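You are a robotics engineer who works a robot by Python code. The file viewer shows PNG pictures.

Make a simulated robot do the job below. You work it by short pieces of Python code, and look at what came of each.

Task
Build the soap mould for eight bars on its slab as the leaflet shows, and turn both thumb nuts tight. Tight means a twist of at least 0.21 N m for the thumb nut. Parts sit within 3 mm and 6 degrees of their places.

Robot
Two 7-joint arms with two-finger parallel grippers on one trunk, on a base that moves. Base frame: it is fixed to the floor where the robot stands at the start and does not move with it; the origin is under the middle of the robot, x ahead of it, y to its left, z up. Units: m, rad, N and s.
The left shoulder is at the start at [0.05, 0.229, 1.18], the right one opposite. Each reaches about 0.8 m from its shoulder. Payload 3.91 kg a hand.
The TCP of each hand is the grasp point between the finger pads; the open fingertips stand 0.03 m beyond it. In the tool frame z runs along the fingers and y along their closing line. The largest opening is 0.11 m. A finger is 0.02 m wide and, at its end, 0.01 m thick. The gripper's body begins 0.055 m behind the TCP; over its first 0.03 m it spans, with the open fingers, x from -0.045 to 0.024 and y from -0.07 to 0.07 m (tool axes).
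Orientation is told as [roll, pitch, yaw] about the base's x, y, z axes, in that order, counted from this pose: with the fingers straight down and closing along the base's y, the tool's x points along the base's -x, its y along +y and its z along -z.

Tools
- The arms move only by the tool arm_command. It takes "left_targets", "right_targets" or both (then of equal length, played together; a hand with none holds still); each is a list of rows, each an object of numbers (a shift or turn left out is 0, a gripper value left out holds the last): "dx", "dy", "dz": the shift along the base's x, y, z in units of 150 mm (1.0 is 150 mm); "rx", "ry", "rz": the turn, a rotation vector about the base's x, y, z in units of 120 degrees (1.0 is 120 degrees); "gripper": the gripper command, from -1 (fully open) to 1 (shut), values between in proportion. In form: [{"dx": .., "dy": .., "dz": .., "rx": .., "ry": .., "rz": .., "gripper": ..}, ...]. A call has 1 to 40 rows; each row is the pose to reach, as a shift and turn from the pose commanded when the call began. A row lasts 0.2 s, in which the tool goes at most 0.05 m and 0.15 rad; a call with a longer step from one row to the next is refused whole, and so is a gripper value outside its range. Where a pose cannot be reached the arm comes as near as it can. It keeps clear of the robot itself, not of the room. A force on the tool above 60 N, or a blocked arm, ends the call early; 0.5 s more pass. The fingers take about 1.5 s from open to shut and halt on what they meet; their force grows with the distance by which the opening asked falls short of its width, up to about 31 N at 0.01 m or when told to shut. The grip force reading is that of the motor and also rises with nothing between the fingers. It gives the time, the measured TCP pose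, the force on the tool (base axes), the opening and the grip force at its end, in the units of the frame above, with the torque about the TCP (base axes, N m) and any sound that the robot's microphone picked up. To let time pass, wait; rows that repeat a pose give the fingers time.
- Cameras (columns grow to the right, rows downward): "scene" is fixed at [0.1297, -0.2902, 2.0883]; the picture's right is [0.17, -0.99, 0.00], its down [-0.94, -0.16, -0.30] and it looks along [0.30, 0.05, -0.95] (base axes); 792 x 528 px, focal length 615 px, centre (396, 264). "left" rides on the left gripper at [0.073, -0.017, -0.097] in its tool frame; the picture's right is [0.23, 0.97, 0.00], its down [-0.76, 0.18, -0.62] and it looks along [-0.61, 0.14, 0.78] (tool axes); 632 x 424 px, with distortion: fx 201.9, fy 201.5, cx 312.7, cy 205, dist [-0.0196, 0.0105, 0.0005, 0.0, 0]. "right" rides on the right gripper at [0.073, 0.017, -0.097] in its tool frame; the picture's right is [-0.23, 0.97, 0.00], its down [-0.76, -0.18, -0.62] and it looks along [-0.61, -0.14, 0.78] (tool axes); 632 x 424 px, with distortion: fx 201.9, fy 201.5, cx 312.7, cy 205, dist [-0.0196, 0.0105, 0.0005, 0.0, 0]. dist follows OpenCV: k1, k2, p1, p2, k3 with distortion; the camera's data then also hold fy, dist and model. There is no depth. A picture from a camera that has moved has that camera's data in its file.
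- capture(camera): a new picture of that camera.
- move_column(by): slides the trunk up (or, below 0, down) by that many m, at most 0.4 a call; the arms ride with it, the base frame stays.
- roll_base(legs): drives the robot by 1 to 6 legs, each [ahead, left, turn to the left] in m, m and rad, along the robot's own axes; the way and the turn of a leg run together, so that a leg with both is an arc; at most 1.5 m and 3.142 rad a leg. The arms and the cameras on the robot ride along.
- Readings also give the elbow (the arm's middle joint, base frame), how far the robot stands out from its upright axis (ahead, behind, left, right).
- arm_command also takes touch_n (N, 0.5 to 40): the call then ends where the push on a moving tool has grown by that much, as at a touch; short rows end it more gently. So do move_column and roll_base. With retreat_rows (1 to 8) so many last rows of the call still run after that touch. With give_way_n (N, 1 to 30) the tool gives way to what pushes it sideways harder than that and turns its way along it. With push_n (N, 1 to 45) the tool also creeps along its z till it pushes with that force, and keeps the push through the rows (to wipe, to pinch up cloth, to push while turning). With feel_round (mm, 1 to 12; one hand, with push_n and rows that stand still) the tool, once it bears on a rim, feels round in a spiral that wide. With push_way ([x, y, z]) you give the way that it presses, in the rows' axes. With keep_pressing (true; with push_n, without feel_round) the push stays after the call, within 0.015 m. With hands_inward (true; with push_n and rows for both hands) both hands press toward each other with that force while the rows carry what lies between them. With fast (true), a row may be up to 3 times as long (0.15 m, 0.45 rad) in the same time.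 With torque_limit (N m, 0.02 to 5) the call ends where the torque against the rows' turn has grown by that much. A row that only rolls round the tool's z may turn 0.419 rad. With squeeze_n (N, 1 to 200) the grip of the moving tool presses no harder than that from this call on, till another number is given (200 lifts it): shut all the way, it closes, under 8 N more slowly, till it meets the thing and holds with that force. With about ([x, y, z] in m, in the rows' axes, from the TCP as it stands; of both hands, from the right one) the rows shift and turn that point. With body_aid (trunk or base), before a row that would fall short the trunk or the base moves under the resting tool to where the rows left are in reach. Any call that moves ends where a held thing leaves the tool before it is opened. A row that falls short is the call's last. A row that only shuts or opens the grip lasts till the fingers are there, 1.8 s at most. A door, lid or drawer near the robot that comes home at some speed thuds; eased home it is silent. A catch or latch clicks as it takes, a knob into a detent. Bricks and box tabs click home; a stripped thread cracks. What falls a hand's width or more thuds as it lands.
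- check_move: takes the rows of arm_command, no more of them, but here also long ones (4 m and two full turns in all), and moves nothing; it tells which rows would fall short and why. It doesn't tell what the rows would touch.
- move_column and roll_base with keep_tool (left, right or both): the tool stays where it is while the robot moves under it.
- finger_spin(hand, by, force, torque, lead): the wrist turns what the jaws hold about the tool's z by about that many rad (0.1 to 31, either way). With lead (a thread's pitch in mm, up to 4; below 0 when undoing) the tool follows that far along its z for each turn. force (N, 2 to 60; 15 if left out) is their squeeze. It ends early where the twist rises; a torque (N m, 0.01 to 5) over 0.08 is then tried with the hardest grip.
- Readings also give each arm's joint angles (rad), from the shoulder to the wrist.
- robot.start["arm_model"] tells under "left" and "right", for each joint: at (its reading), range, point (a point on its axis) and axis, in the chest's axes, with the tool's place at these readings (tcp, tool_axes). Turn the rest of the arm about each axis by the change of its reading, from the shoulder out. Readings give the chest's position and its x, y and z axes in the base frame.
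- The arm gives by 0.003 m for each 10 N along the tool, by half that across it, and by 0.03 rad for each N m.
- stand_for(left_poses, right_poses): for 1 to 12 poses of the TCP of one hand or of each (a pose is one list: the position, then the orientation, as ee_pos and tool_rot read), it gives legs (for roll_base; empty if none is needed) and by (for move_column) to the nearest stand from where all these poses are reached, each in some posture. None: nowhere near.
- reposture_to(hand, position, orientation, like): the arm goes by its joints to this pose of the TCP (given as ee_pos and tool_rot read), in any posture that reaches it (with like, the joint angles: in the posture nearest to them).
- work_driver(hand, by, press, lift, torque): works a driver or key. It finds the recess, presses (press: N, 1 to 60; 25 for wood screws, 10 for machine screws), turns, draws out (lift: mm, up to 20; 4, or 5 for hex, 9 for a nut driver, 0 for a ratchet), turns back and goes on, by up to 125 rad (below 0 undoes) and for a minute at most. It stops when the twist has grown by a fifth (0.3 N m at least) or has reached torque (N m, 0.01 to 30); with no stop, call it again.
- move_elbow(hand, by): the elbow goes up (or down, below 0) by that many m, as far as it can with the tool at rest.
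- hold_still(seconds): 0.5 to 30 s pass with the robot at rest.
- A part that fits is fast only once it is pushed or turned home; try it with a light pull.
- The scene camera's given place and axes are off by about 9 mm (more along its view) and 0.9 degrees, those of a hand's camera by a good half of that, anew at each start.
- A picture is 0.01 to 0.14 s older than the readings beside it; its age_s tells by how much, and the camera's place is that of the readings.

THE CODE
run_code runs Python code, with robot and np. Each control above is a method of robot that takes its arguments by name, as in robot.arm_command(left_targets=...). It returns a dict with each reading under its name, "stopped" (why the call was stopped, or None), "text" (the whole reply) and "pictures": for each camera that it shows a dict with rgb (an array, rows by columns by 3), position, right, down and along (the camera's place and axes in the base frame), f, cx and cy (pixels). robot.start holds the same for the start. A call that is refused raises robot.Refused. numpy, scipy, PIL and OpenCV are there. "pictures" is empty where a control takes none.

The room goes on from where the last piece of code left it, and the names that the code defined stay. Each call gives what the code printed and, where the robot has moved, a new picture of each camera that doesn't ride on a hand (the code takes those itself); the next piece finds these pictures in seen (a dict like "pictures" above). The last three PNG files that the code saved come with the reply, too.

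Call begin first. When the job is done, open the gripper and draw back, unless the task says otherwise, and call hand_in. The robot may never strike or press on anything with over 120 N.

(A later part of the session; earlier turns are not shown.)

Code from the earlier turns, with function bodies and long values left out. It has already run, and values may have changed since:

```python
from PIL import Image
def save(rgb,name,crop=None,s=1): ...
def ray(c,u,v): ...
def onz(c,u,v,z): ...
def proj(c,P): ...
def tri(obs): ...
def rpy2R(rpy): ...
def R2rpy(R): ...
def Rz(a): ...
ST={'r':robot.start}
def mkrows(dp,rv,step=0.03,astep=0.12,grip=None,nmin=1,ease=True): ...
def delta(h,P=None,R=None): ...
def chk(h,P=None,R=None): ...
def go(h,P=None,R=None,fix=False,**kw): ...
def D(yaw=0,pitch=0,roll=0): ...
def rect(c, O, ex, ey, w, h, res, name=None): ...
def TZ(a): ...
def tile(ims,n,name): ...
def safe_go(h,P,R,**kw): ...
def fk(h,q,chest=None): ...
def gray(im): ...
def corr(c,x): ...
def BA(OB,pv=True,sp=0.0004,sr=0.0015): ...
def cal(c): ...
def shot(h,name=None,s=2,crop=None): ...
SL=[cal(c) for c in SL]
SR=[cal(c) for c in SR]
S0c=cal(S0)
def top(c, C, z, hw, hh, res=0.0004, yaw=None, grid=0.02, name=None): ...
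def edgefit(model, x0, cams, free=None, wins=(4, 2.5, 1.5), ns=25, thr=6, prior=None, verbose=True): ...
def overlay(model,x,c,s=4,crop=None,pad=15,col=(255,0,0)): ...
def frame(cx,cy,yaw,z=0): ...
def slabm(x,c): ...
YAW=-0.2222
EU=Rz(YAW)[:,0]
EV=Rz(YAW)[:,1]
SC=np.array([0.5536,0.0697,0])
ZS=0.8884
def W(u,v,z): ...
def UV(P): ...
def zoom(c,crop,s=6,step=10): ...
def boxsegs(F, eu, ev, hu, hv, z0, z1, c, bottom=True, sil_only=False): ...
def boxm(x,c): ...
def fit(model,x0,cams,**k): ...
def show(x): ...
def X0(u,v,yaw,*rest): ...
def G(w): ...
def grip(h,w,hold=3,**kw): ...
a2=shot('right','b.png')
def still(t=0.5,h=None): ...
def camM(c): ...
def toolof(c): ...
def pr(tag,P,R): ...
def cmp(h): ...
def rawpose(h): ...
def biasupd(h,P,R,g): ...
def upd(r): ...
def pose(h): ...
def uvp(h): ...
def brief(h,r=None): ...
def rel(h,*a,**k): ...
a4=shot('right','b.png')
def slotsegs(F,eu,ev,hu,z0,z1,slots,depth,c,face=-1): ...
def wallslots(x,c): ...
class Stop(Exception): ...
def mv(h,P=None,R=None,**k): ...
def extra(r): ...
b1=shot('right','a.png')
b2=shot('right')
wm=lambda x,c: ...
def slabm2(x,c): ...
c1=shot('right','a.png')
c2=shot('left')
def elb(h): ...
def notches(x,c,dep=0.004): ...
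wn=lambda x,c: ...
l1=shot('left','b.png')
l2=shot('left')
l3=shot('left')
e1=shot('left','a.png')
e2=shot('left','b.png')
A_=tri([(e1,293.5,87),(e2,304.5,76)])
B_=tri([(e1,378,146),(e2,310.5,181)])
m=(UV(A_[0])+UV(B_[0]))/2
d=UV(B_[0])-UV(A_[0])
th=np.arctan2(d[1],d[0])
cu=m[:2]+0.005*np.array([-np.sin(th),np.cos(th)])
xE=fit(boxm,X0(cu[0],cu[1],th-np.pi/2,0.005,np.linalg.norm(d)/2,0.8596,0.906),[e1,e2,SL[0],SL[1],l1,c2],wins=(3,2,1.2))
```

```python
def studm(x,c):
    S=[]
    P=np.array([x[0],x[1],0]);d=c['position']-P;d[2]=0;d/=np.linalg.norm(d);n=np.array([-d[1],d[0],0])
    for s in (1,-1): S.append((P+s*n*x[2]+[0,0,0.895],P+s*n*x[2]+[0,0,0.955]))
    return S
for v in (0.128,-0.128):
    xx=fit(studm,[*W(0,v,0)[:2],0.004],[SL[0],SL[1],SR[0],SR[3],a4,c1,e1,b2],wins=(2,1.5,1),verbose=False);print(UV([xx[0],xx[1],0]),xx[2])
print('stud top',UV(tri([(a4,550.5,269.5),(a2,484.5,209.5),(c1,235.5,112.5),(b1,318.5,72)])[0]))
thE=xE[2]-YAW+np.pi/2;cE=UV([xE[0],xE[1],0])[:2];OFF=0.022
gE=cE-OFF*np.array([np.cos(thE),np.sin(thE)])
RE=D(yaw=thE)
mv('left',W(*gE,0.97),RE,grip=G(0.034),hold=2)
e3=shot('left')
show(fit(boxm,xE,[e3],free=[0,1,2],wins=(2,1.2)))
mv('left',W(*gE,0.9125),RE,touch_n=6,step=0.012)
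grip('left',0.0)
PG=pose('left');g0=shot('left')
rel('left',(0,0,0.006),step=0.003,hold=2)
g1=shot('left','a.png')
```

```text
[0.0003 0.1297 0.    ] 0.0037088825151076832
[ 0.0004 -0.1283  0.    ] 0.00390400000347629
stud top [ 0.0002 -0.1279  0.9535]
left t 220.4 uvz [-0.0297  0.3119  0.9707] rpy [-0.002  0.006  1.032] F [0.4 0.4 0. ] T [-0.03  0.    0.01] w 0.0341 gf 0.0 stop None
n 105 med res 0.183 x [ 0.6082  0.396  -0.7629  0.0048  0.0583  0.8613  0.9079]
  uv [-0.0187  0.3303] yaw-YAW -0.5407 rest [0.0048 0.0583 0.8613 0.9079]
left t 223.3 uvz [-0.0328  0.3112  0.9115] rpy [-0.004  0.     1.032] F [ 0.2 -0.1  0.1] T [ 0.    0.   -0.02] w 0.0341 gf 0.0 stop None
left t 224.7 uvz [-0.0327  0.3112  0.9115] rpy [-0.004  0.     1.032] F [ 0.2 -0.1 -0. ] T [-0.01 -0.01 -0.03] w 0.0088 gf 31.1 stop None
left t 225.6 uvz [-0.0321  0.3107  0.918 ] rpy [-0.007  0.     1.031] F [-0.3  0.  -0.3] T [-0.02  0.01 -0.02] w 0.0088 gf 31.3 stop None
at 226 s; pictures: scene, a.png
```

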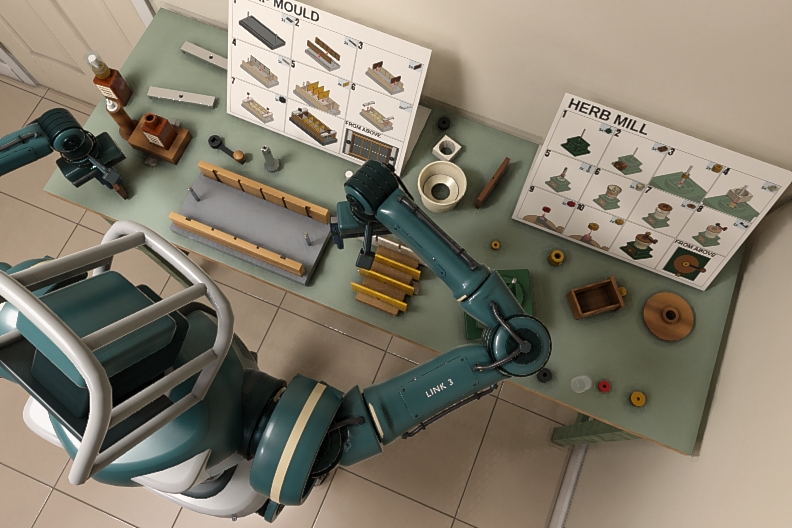

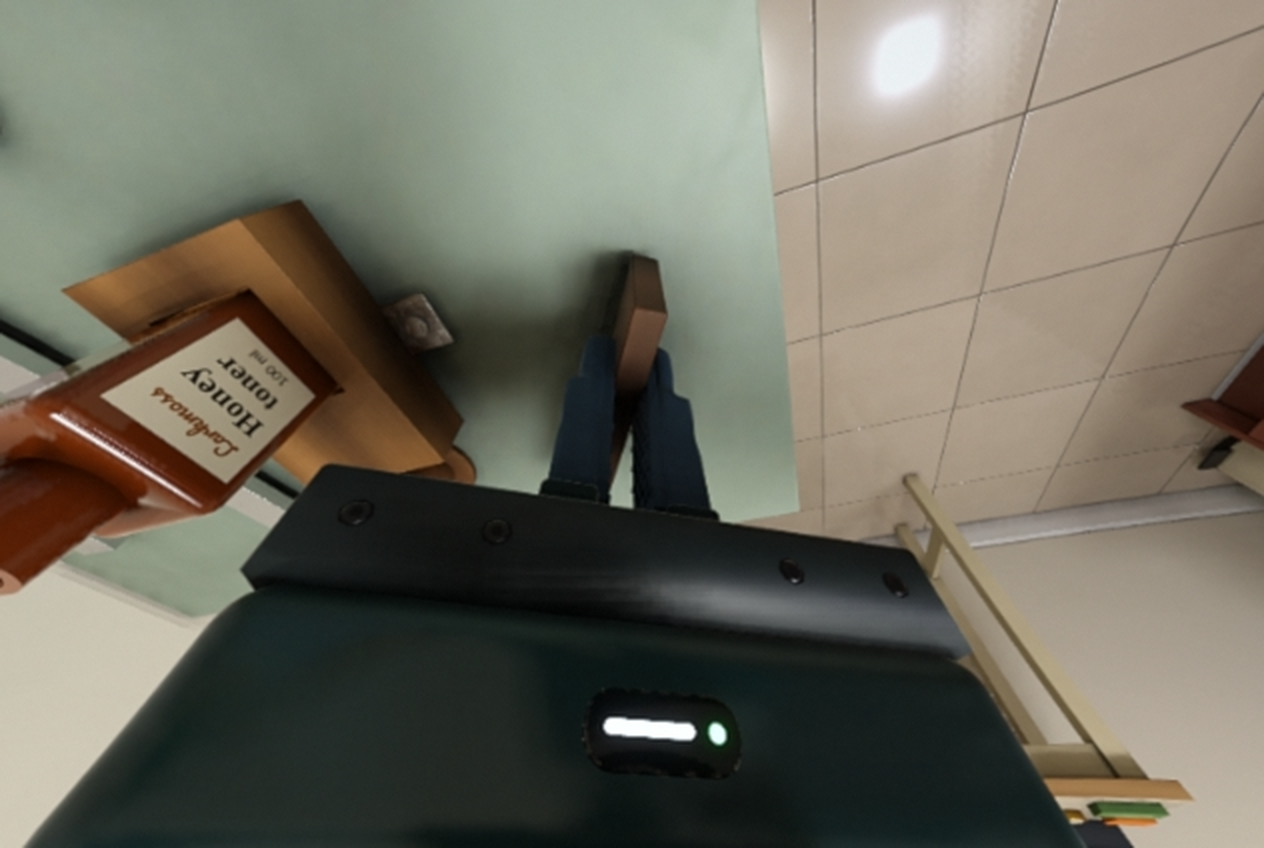

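```python
show(fit(boxm,xE,[g0],free=[0,1],wins=(3,2,1.2)))
mv('left',W(-0.034,0.31,0.97),step=0.012)
mv('left',W(-0.03,0.24,1.016),D(yaw=0.5),step=0.012,astep=0.08)
mv('left',W(-0.023,0.1054,1.016),D(),step=0.012,astep=0.08)
mv('left',W(-0.023,0.1054,0.9895),D(),step=0.008,hold=1)
mv('right',W(0.02,-0.08,1.06),D(yaw=1.3,pitch=-0.1),hold=1)
l1=shot('left','a.png');r1=shot('right','b.png')
```

```text
n 57 med res 0.235 x [ 0.6063  0.3971 -0.7596  0.0048  0.0583  0.8613  0.9079]
  uv [-0.0208  0.3309] yaw-YAW -0.5374 rest [0.0048 0.0583 0.8613 0.9079]
left t 227.3 uvz [-0.0335  0.3105  0.9699] rpy [-0.007 -0.001  1.032] F [ 0.3 -0.5  0. ] T [-0.04  0.01  0.02] w 0.0088 gf 31.4 stop None
left t 229.7 uvz [-0.0317  0.24    1.0154] rpy [ 0.004 -0.003  0.503] F [-0.5 -0.  -0.6] T [-0.02  0.03 -0.01] w 0.0088 gf 31.3 stop None
left t 232.9 uvz [-0.0224  0.1048  1.0156] rpy [0.004 0.002 0.002] F [-0.4 -0.4 -0.5] T [ 0.01  0.   -0.04] w 0.0088 gf 31.2 stop None
left t 234.8 uvz [-0.0234  0.1054  0.9895] rpy [-0.006 -0.    -0.008] F [-0.3  0.   0.1] T [-0.01 -0.   -0.03] w 0.0088 gf 31.2 stop None
right t 237.0 uvz [ 0.0194 -0.0806  1.0595] rpy [ 0.006 -0.099  1.298] F [ 0.6  0.3 -0.2] T [-0.03 -0.02  0.01] w 0.1101 gf 0.2 stop None
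at 237 s; pictures: scene, a.png, b.png
```

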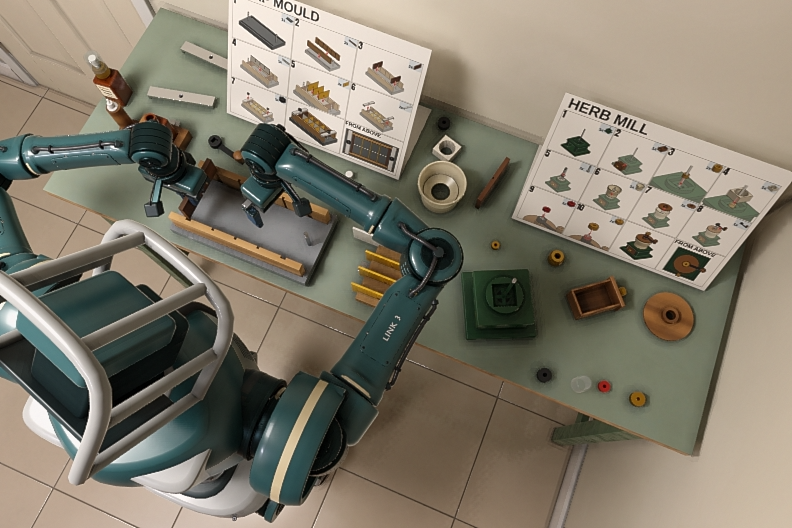

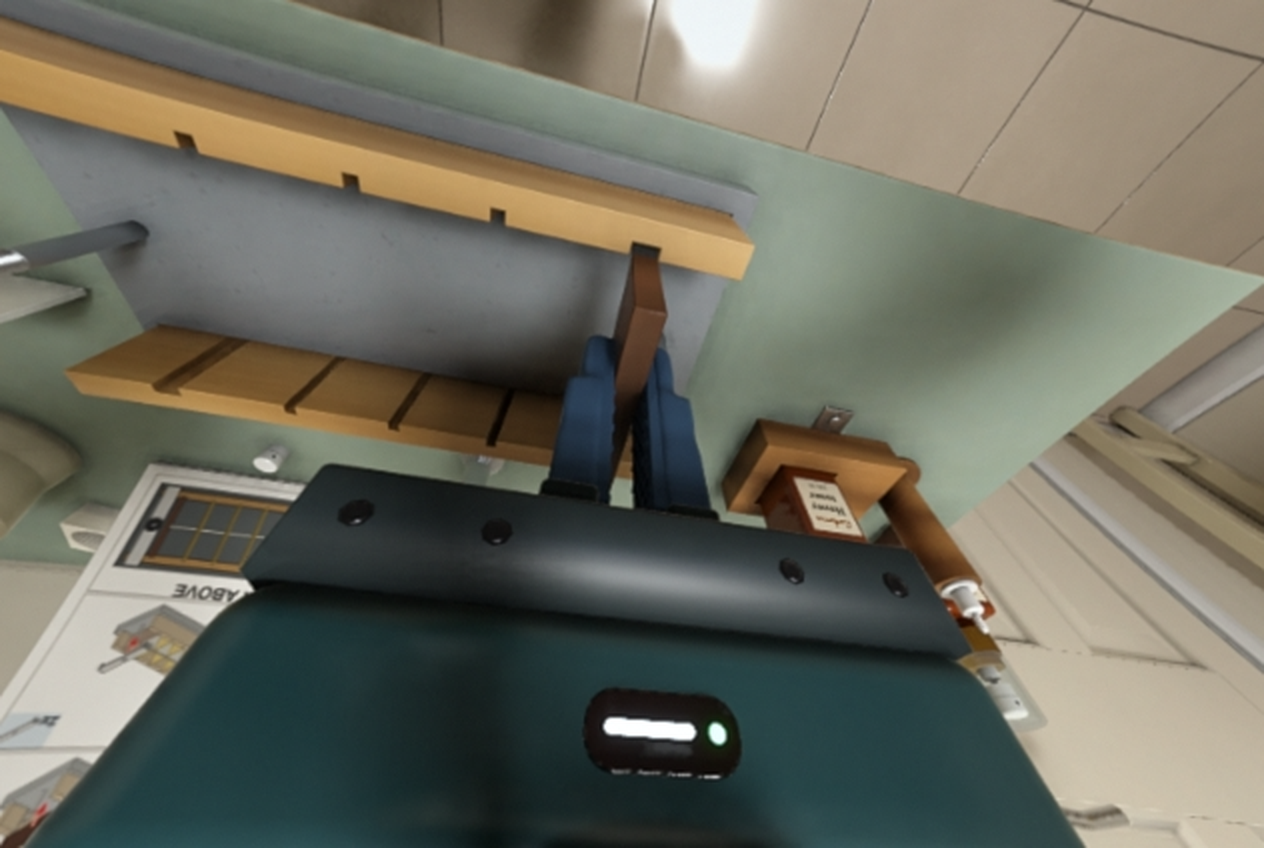

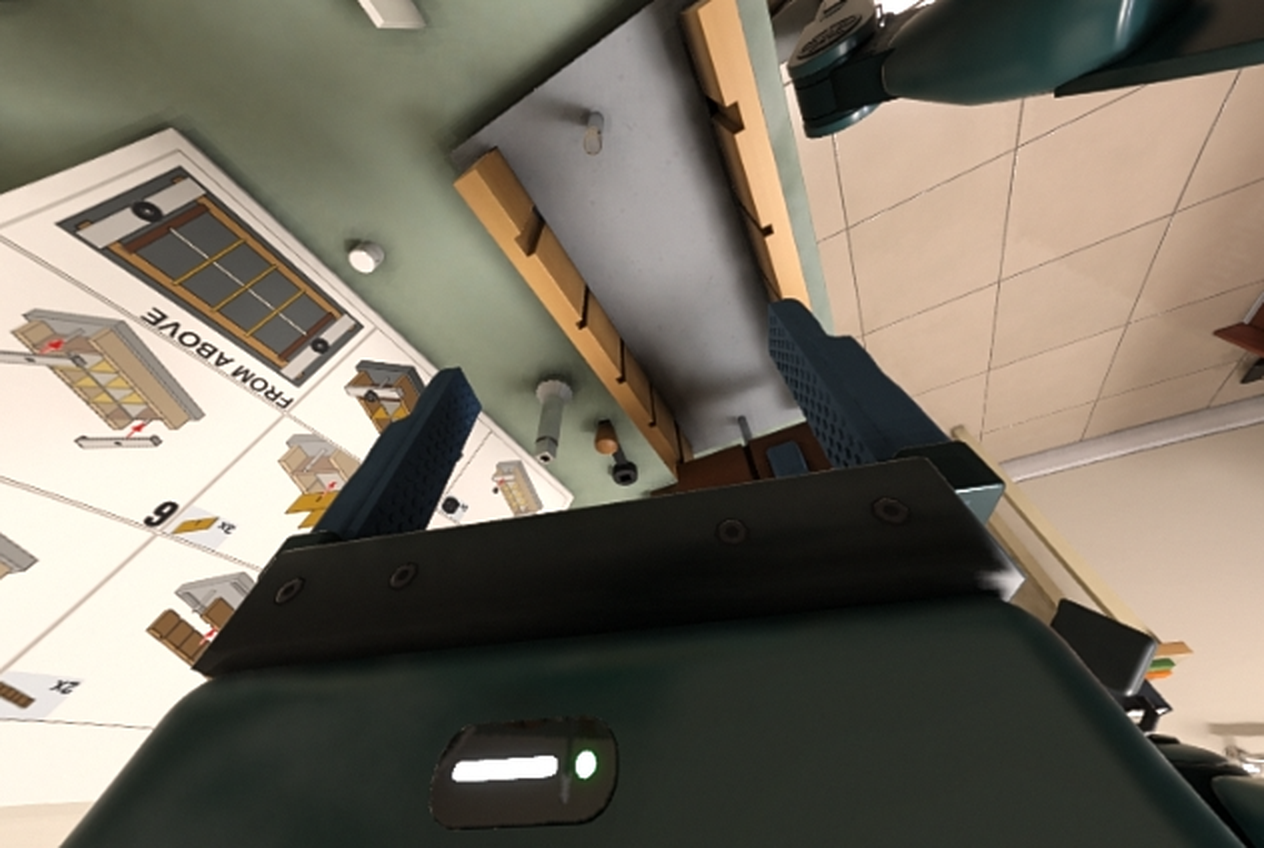

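```python
ZW=0.9345;P1,P2,W1,W2=0.0499,0.1054,0.0025,0.0057
def mould(x,c,dep=0.004):
    F,eu,ev=frame(x[0],x[1],x[2],x[3]);S=[];cu=UV(c['position'])[0]
    for s in (1,-1):
        ui,uo=s*0.0549,s*0.0689
        S.append((F(uo,-0.145,ZW),F(uo,0.145,ZW)))
        ed=[-0.145]
        for vc,hw in [(-P2,W2),(-P1,W1),(0,W1),(P1,W1),(P2,W2)]:
            ed+=[vc-hw,vc+hw]
            for e in (1,-1):
                S.append((F(ui,vc+e*hw,ZW),F(ui+s*dep,vc+e*hw,ZW),e*ev))
                if (cu-ui)*s<-0.02: S.append((F(ui,vc+e*hw,ZS+0.004),F(ui,vc+e*hw,ZW),e*ev))
            S.append((F(ui+s*dep,vc-hw,ZW),F(ui+s*dep,vc+hw,ZW),s*eu))
        ed.append(0.145)
        for a,b in zip(ed[::2],ed[1::2]): S.append((F(ui,a,ZW),F(ui,b,ZW)))
        for e in (1,-1): S.append((F(ui,e*0.145,ZW),F(uo,e*0.145,ZW)))
    return S
XM=[SC[0],SC[1],YAW,0]
def platem(hu,hv,hh):
    def m(x,c):
        F,eu,ev=frame(x[0],x[1],x[2]);return boxsegs(F,eu,ev,hu,hv,x[3],x[3]+hh,c)
    return m
xm=fit(mould,XM,[l1],wins=(2.5,1.5,1));show(xm)
show(fit(mould,XM,[r1],wins=(2.5,1.5,1)))
em=platem(0.0048,0.0585,0.0465)
xe=fit(em,X0(-0.001,0.1054,-np.pi/2-0.003,0.938),[l1],free=[0,1,3],wins=(3,1.5,1));show(xe)
tile([overlay(lambda x,c:mould(xm,c)+em(xe,c),None,l1,8,crop=(230,90,390,250)),overlay(lambda x,c:mould(xm,c),None,l1,3,crop=(0,0,400,240))],1,'t.png')
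```

```text
n 461 med res 0.217 x [ 0.5529  0.0699 -0.2199  0.0016]
  uv [-0.0007  0.    ] yaw-YAW 0.0023 rest [0.0016]
n 375 med res 0.201 x [ 0.5532  0.0703 -0.2259  0.0005]
  uv [-0.0005  0.0005] yaw-YAW -0.0037 rest [0.0005]
n 57 med res 0.209 x [ 0.5783  0.1714 -1.796   0.9381]
  uv [0.0016 0.1047] yaw-YAW -1.5738 rest [0.9381]
at 237 s; pictures: none, as the robot has not moved
```

View /workdir/runs/start0/t.png

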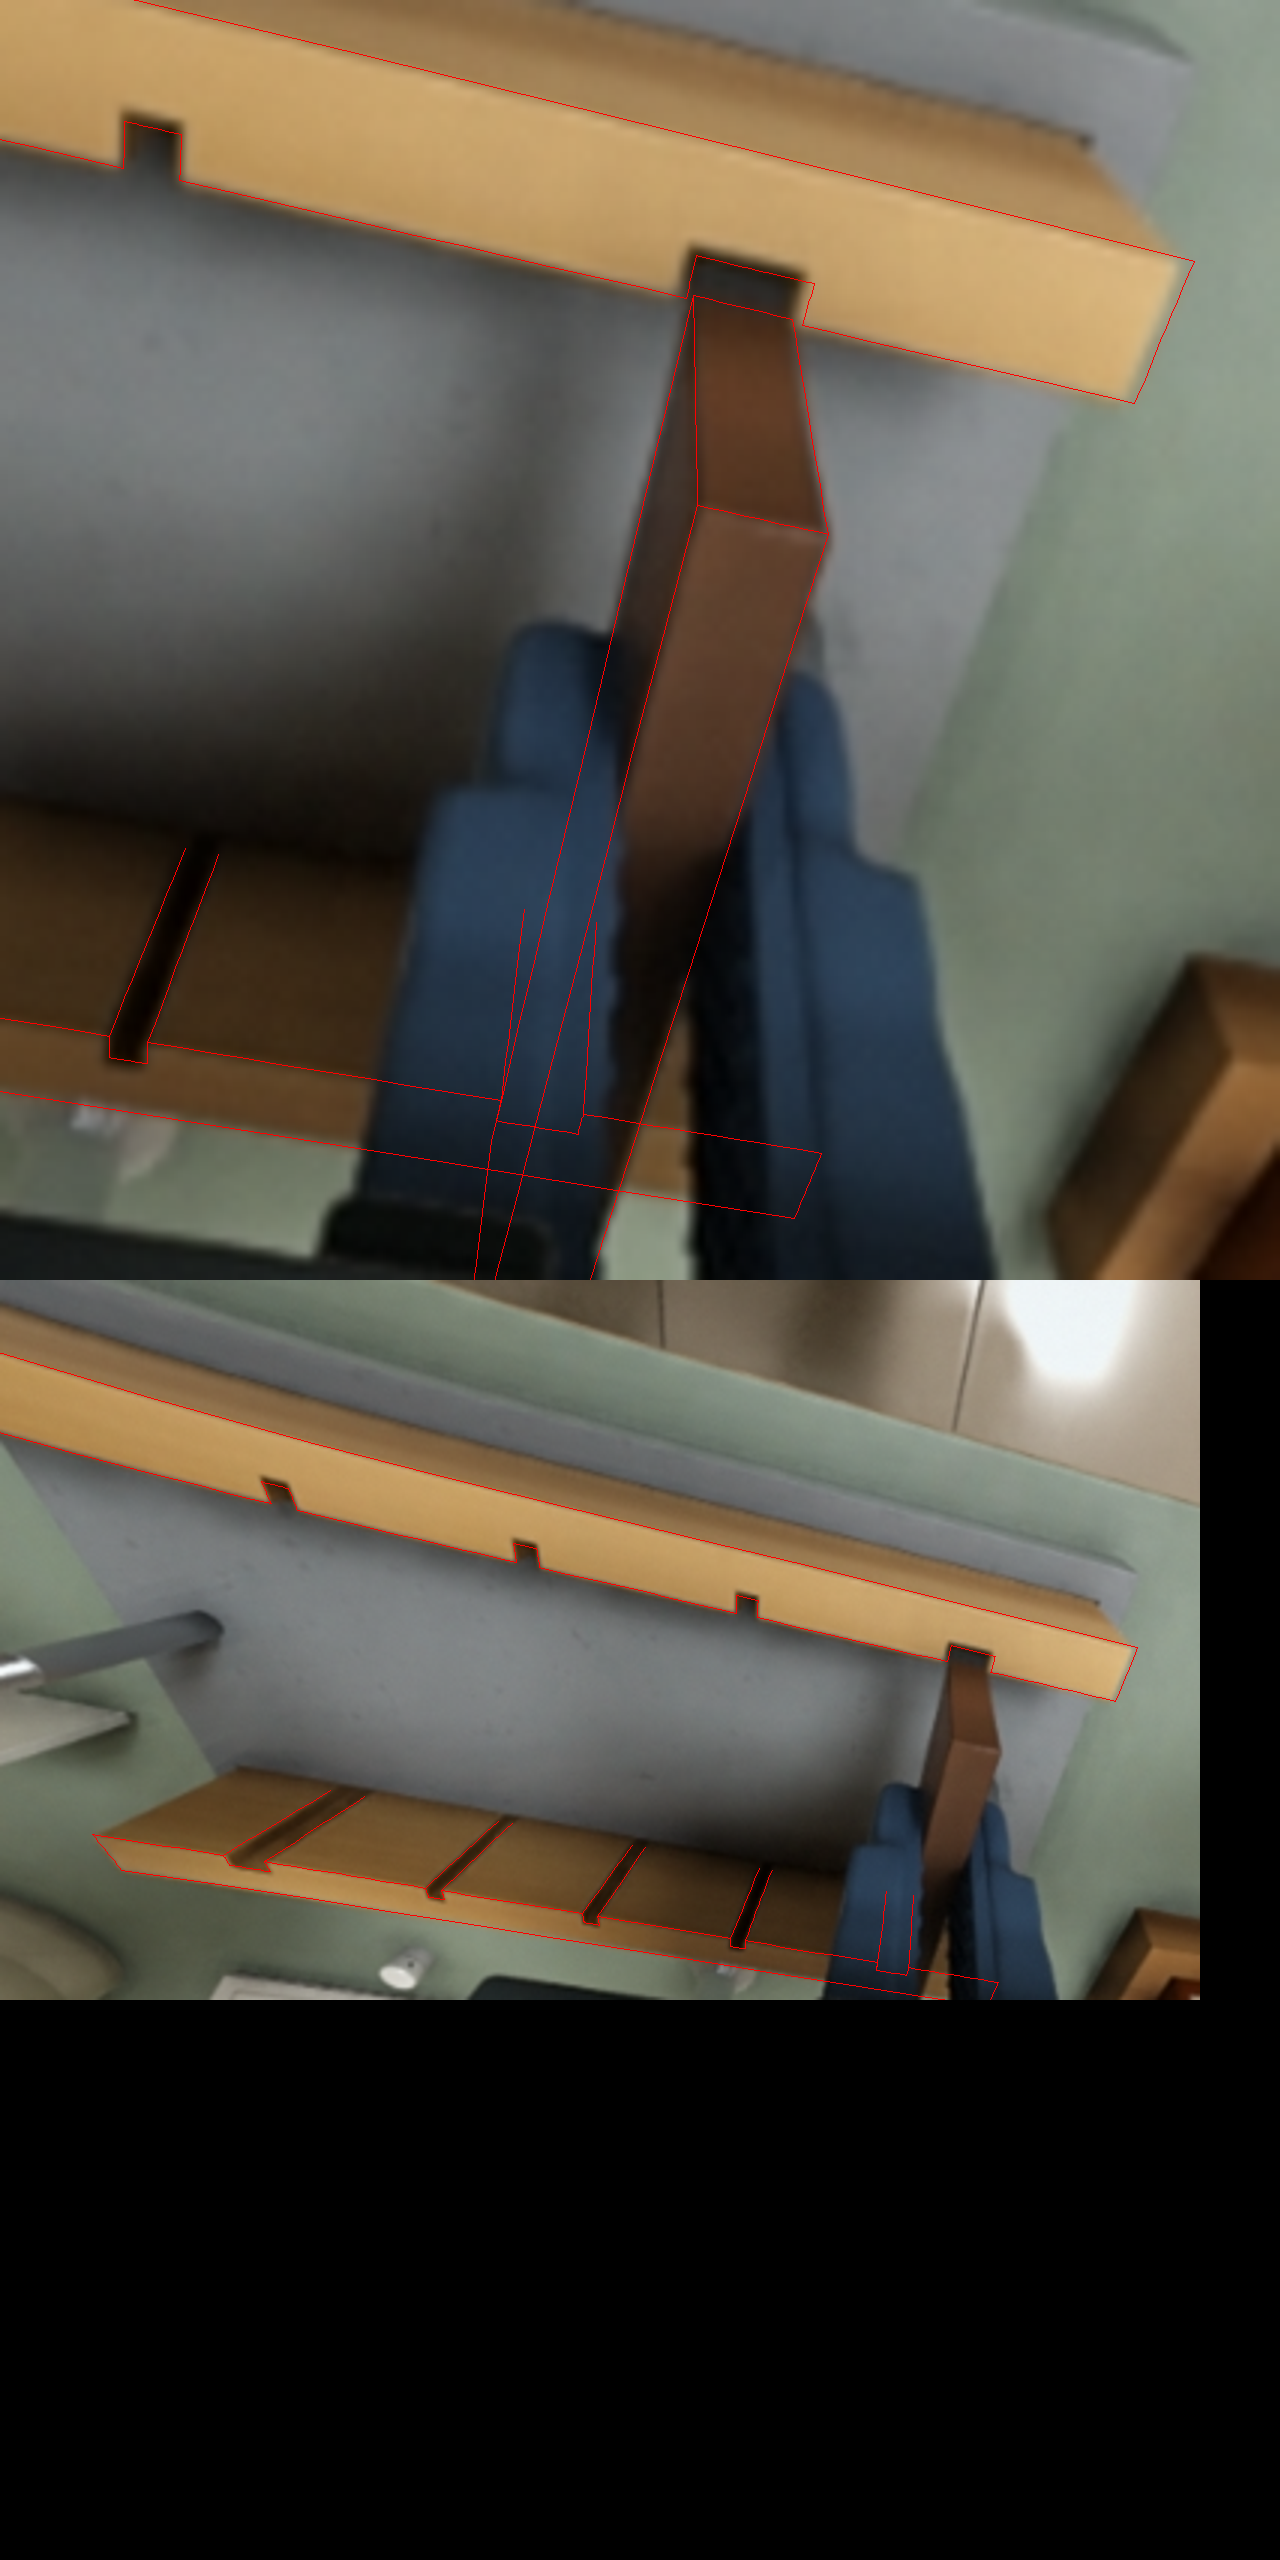

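```python
def mould_g(x,c):
    global P1,P2,W1,W2
    P1,P2,W1,W2=x[4:8]
    return mould(x,c,x[8])
for c in (l1,r1,e1):
    xx=fit(mould_g,[*XM,0.0499,0.105,0.0025,0.0057,0.005],[c],wins=(2,1.5,1),verbose=False);show(xx)
P1,P2,W1,W2=0.0499,0.105,0.0025,0.0056
mould.__defaults__=(0.005,)
xm=fit(mould,XM,[l1],wins=(2.5,1.5,1));show(xm)
xe=fit(em,xe,[l1],wins=(1.5,1));show(xe)
pr('cam',*toolof(l1));uvp('left');pr('read',*rawpose('left'))
```

```text
uv [-0.0009  0.0001] yaw-YAW 0.0013 rest [0.0019 0.0497 0.1042 0.0026 0.0055 0.0049]
  uv [-0.0006 -0.0004] yaw-YAW -0.0023 rest [0.0008 0.0498 0.1043 0.0028 0.0056 0.005 ]
  uv [0.0005 0.0011] yaw-YAW 0.0025 rest [0.0005 0.05   0.105  0.0025 0.0054 0.0051]
n 485 med res 0.197 x [ 0.5529  0.0698 -0.2198  0.0016]
  uv [-0.0007 -0.    ] yaw-YAW 0.0024 rest [0.0016]
n 57 med res 0.204 x [ 0.5782  0.1714 -1.7972  0.9383]
  uv [0.0016 0.1046] yaw-YAW -1.575 rest [0.9383]
  cam   [-0.0224  0.1048  0.9895] [-0.0039  0.0002 -0.0054]
  left  [-0.0229  0.1057  0.9898] [-0.0028  0.0001 -0.0042]
  read  [-0.0233  0.1065  0.9902] [-0.002   0.     -0.0028]
at 237 s; pictures: none, as the robot has not moved
```

```python
P2=0.1045;W2=0.0055;W1=0.0026
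rel('left',-EU*0.0023-EV*0.0002+np.array([0,0,-0.001]),(0,0,0.006),hold=1)
l2=shot('left')
r=rel('left',(0,0,-0.012),step=0.002,touch_n=4,ease=False)
l3=shot('left')
if not r['stopped']:
    r=rel('left',(0,0,-0.045),step=0.003,touch_n=5,ease=False)
l4=shot('left')
tile([zoom(c,(270,90,380,200),5,20) for c in (l2,l3,l4)],3,'t.png')
```

```text
left t 237.5 uvz [-0.0248  0.1057  0.9889] rpy [-0.003 -0.     0.005] F [-0.5  0.1 -0.4] T [ 0.02  0.02 -0.02] w 0.0088 gf 31.4 stop None
left t 239.0 uvz [-0.026   0.1053  0.9766] rpy [-0.003  0.001  0.003] F [-0.6 -1.1 -0.4] T [-0.   -0.03  0.  ] w 0.0088 gf 31.1 stop None
left t 242.6 uvz [-0.025   0.1042  0.9382] rpy [-0.004 -0.     0.003] F [-1.1 -0.   0.3] T [ 0.02 -0.02  0.  ] w 0.0088 gf 31.0 stop stopped in row 15 (left hand): the force on the tool changed by as much as was asked; the commanded pose now lies on the row's line, as far along as the tool got
at 243 s; pictures: scene, t.png
```

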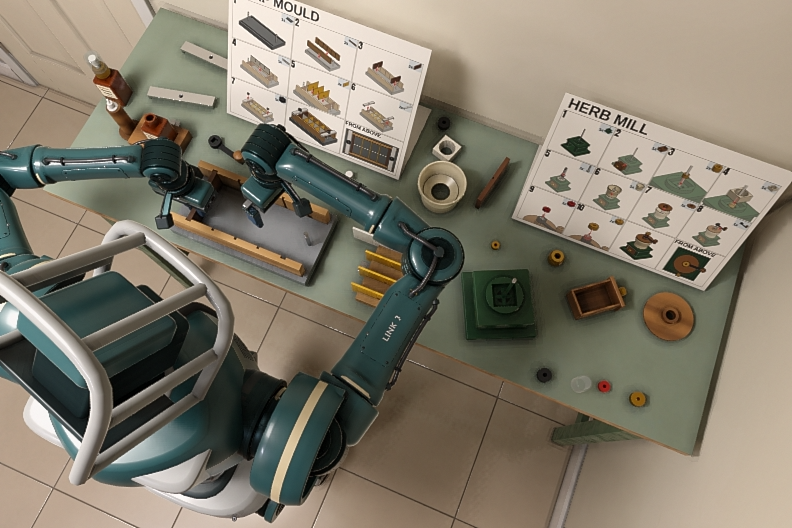

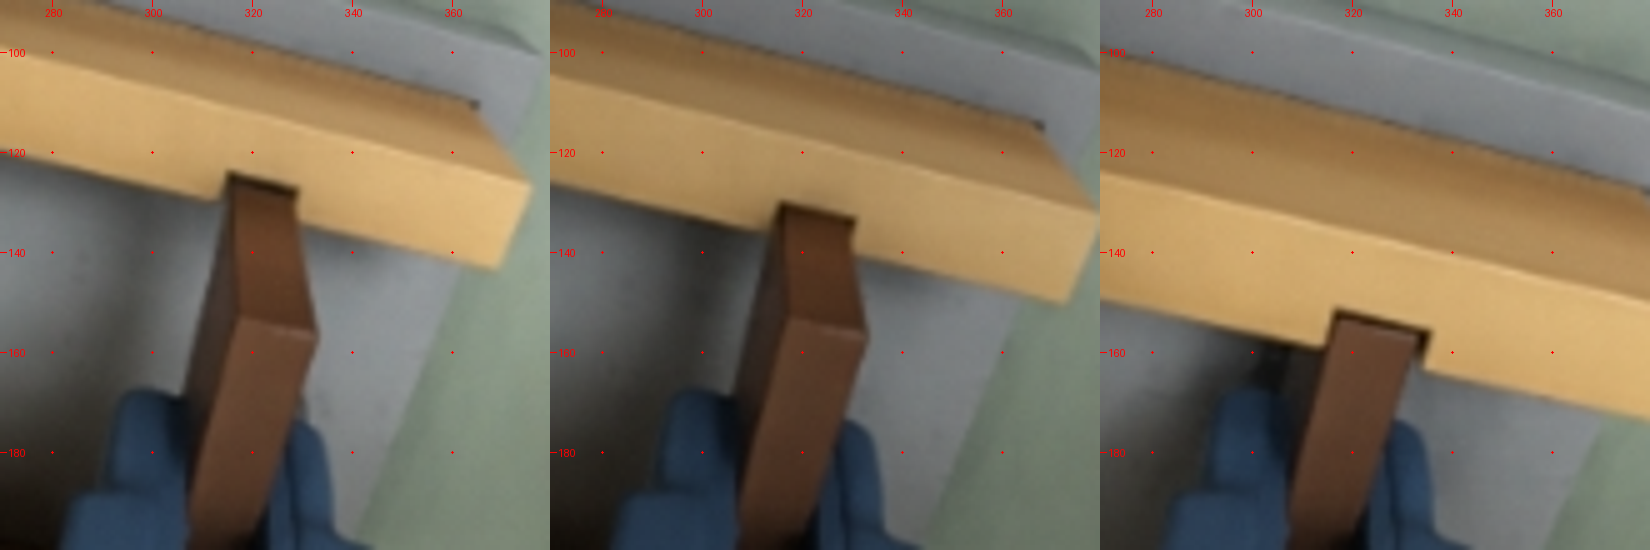

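```python
r=rel('left',(0,0,-0.008),step=0.001,touch_n=10,ease=False)
grip('left',0.022)
mv('left',W(-0.025,0.104,1.03),step=0.015)
mv('left',W(-0.03,0.27,1.10),D(yaw=-0.2),grip=-1)
print([UV(onz(S0c,u,v,0.907)) for u,v in ((477.5,203),(508,158))],UV(onz(S0c,444,121.5,0.88)))
print([UV(onz(S0c,u,v,0.875)) for u,v in ((149,92),(215,101),(181,95.5),(183,45),(211,57))])
mv('right',W(0.10,-0.36,1.10),D(yaw=0.0),hold=1)
chk('right',W(0.22,-0.42,0.912),D(yaw=-0.1))
print(robot.stand_for(right_poses=[[*W(0.24,-0.42,0.912),0,0,YAW],[*W(0.36,-0.28,0.90),0,0,YAW]])['text'])
f1=shot('right','a.png')
```

```text
left t 244.2 uvz [-0.0253  0.1051  0.938 ] rpy [-0.002  0.001  0.005] F [ 0.2 -0.7  1.3] T [-0.03 -0.08  0.04] w 0.0088 gf 31.7 stop stopped in row 6 (left hand): the force on the tool changed by as much as was asked; the commanded pose now lies on the row's line, as far along as the tool got
left t 245.2 uvz [-0.0252  0.1052  0.9382] rpy [-0.002  0.001  0.005] F [ 0.1 -0.   0.2] T [-0.01  0.02 -0.01] w 0.0219 gf 0.0 stop None
left t 247.5 uvz [-0.0254  0.1041  1.0298] rpy [-0.003  0.     0.003] F [-0.6 -0.5 -0.7] T [-0.02 -0.02 -0.02] w 0.0219 gf 0.0 stop None
left t 249.7 uvz [-0.0291  0.2705  1.0997] rpy [-0.003  0.001 -0.195] F [-0.4 -0.5  0.2] T [0.01 0.02 0.01] w 0.1099 gf 0.1 stop None
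[array([ 0.2108, -0.4195,  0.907 ]), array([ 0.334, -0.444,  0.907])] [ 0.3798 -0.2823  0.88  ]
[array([0.1954, 0.3619, 0.875 ]), array([0.2322, 0.2138, 0.875 ]), array([0.2153, 0.291 , 0.875 ]), array([0.3366, 0.3515, 0.875 ]), array([0.3325, 0.2764, 0.875 ])]
right t 252.8 uvz [ 0.1003 -0.359   1.1008] rpy [-0.    -0.001  0.002] F [ 0.2 -0.2 -0.2] T [ 0.   -0.01  0.  ] w 0.1101 gf 0.0 stop None
every row is in reach
legs: [[0.075, 0.0, 0.0], [0.0, 0.0, 1.047]]
by: 0.0
at 253 s; pictures: scene, a.png
```

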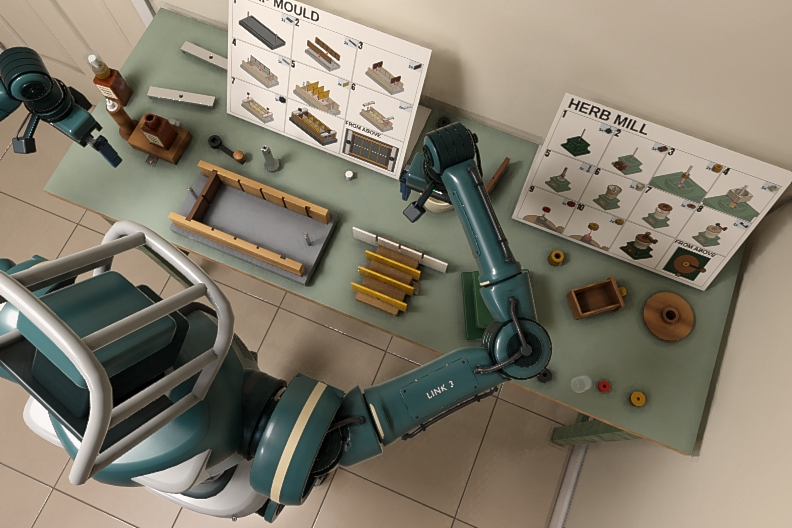

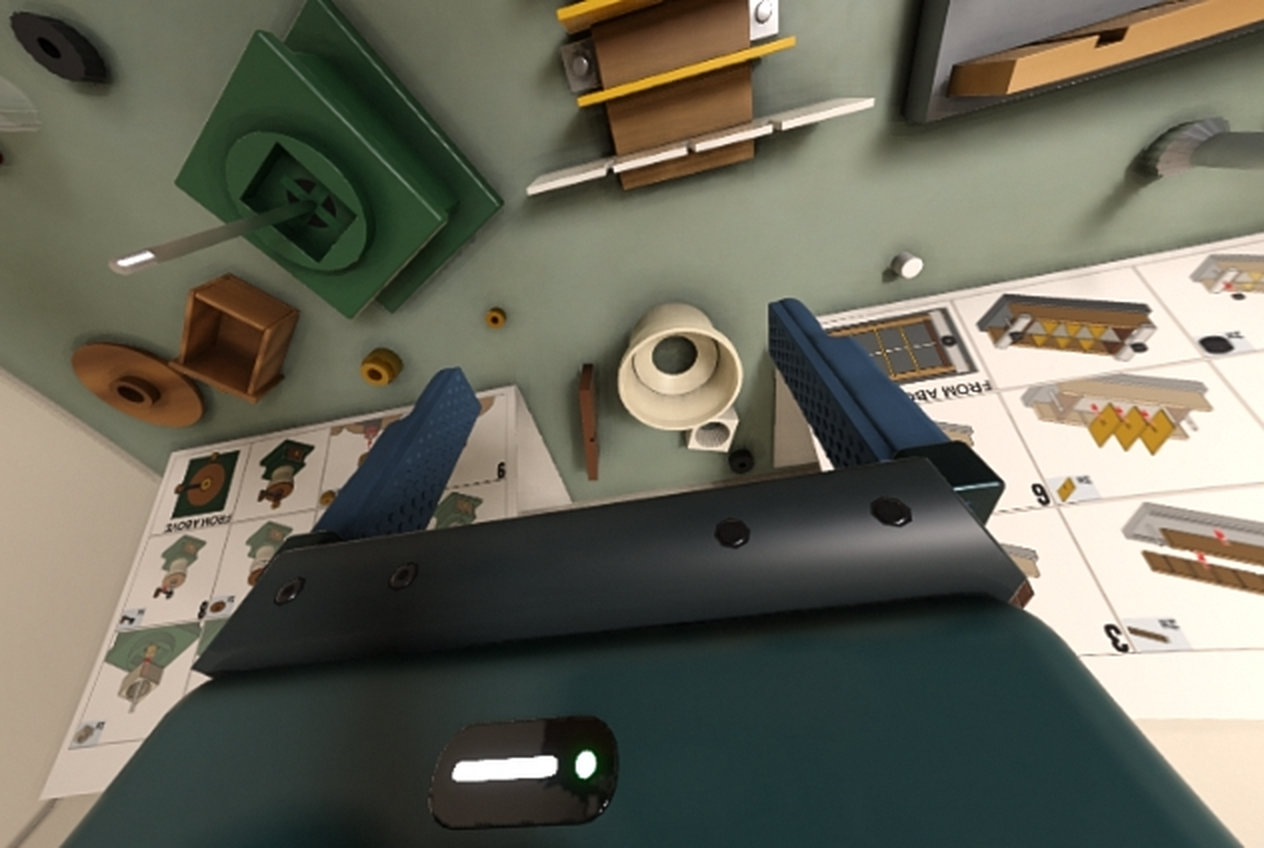

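```python
safe_go('left',W(-0.08,0.22,1.06),D(yaw=-1.9,pitch=-0.5),hold=1)
k1=shot('left','a.png')
safe_go('left',W(-0.16,0.24,1.06),D(yaw=-1.7,pitch=-0.5),hold=1)
k2=shot('left')
def sidem(x,c):
    S=[]
    for u in (-0.10,-0.15,-0.20,-0.25,-0.30): S.append((W(u,-0.11,0.7),W(u,-0.11,1.1)))
    for z in (0.7,0.8,0.86,1.0,1.1): S.append((W(-0.1,-0.11,z),W(-0.3,-0.11,z)))
    return S
Image.fromarray(overlay(sidem,None,k2,2,crop=(0,0,632,424))).save('b.png')
print(UV([*ST['r']['robot x, y, heading'][:2],0]))
```

```text
left t 256.5 uvz [-0.0809  0.2206  1.0605] rpy [ 0.003 -0.506 -1.899] F [-0.1 -0.2  0.2] T [-0.01 -0.01 -0.02] w 0.1099 gf 0.1 stop None
left t 257.9 uvz [-0.161   0.2389  1.0603] rpy [ 0.005 -0.497 -1.7  ] F [-0.6  0.5  0.2] T [-0.    0.01  0.01] w 0.1099 gf 0.1 stop None
[-0.395  -0.1105  0.    ]
at 258 s; pictures: scene, a.png, b.png
```

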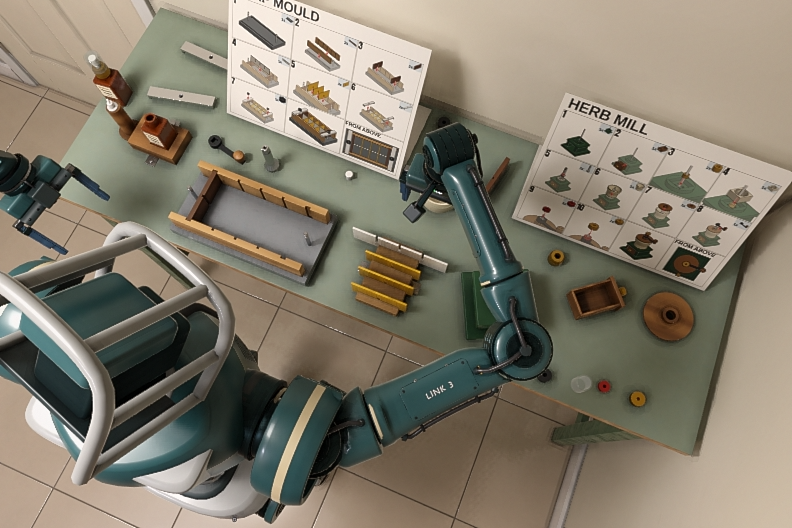

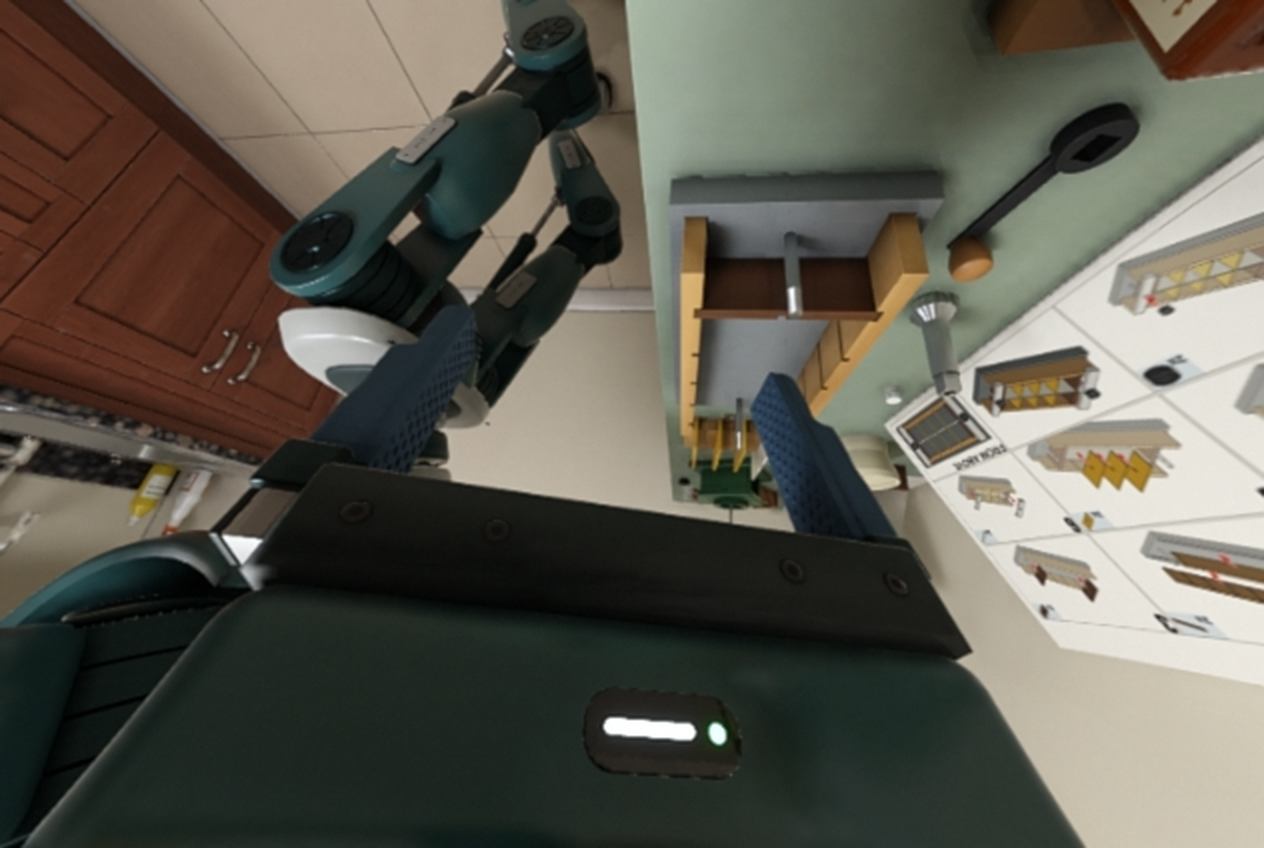

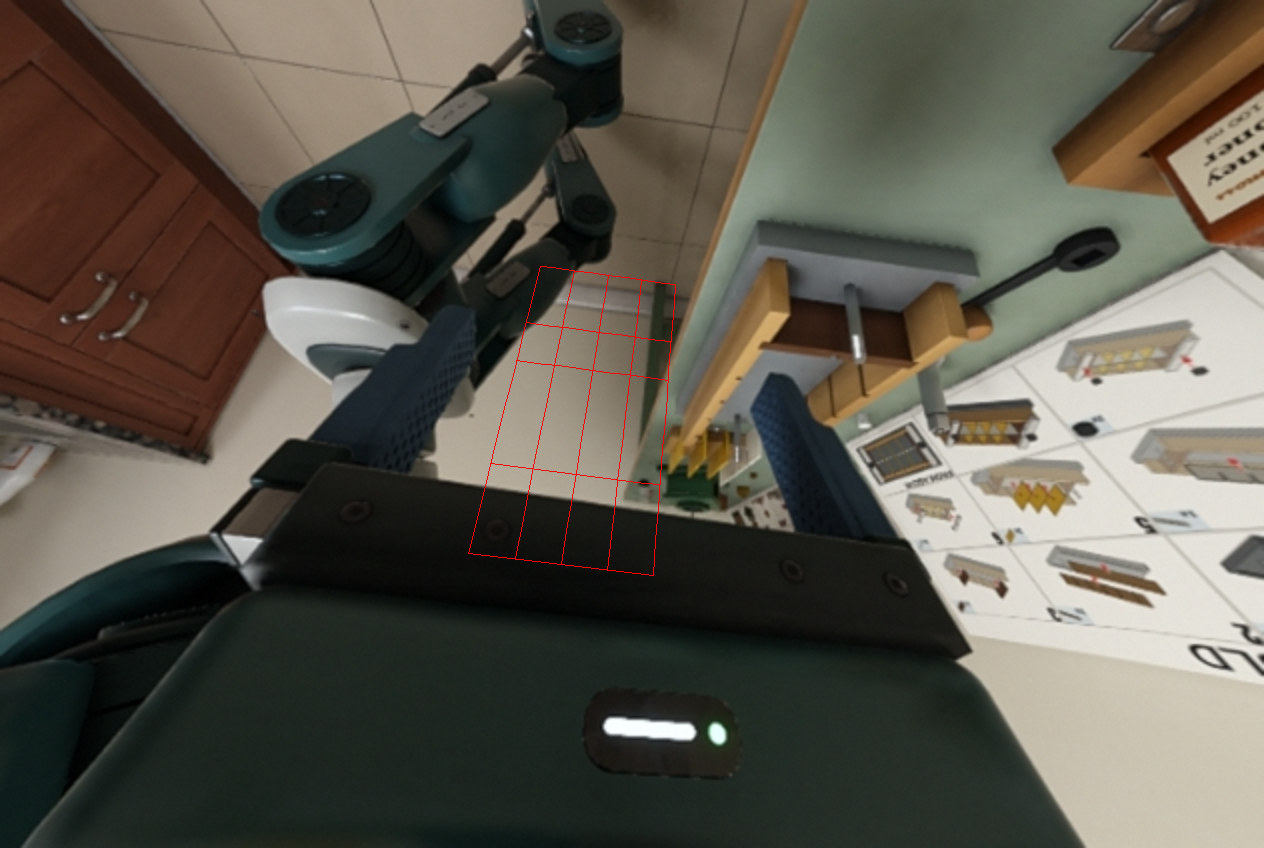

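```python
mv('left',W(-0.05,0.28,1.10),D(yaw=-0.2))
mv('right',W(0.08,-0.38,1.10),D(yaw=0.0))
r=upd(robot.roll_base(legs=[[0.07,0,0]]));print(r['stopped'],UV([*r['robot x, y, heading'][:2],0]),r['robot x, y, heading'][2]-YAW);extra(r)
still(0.5)
mv('right',W(0.21,-0.37,1.06),D(yaw=0.0),hold=1);elb('right')
f2=shot('right','a.png')
mv('right',W(0.22,-0.415,1.03),D(yaw=-0.2),grip=G(0.03),hold=3);elb('right')
f3=shot('right','b.png')
xR=fit(boxm,X0(0.272,-0.432,-0.2-np.pi/2,0.0048,0.0585,0.861,0.9075),[f1,f2,f3],free=[0,1,2],wins=(5,3,2,1.2));show(xR)
tile([overlay(boxm,xR,c,500) for c in (f1,f2,f3)],3,'t.png')
```

```text
left t 261.5 uvz [-0.0484  0.2807  1.1   ] rpy [-0.005  0.001 -0.196] F [ 0.2 -0.6 -0.3] T [-0.03  0.   -0.03] w 0.1099 gf 0.0 stop None
right t 262.1 uvz [ 0.0797 -0.38    1.1001] rpy [ 0.001 -0.003 -0.005] F [0.3 0.7 0.6] T [-0.01  0.04 -0.01] w 0.1101 gf 0.0 stop None
None [-0.3237 -0.1105  0.    ] -0.002799999999999997
right t 265.3 uvz [ 0.2103 -0.3699  1.0596] rpy [0.    0.002 0.003] F [-0.1  0.1  0.2] T [0.04 0.04 0.02] w 0.1101 gf 0.0 stop None
  elbow [-0.0322 -0.5349  1.2028] [1.58, 0.756, -1.417, 1.419, 1.555, -1.731, 0.66]
right t 266.5 uvz [ 0.22   -0.4157  1.0306] rpy [ 0.    -0.005 -0.203] F [ 0.2 -0.2  0.1] T [ 0.03 -0.   -0.03] w 0.0306 gf 0.1 stop None
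  elbow [-0.0494 -0.5498  1.1902] [1.524, 0.817, -1.419, 1.36, 1.511, -1.674, 0.74]
n 227 med res 0.274 x [ 0.7302 -0.4109 -1.9946  0.0048  0.0585  0.861   0.9075]
  uv [ 0.2782 -0.4299] yaw-YAW -1.7724 rest [0.0048 0.0585 0.861  0.9075]
at 266 s; pictures: scene, a.png, b.png, t.png
```

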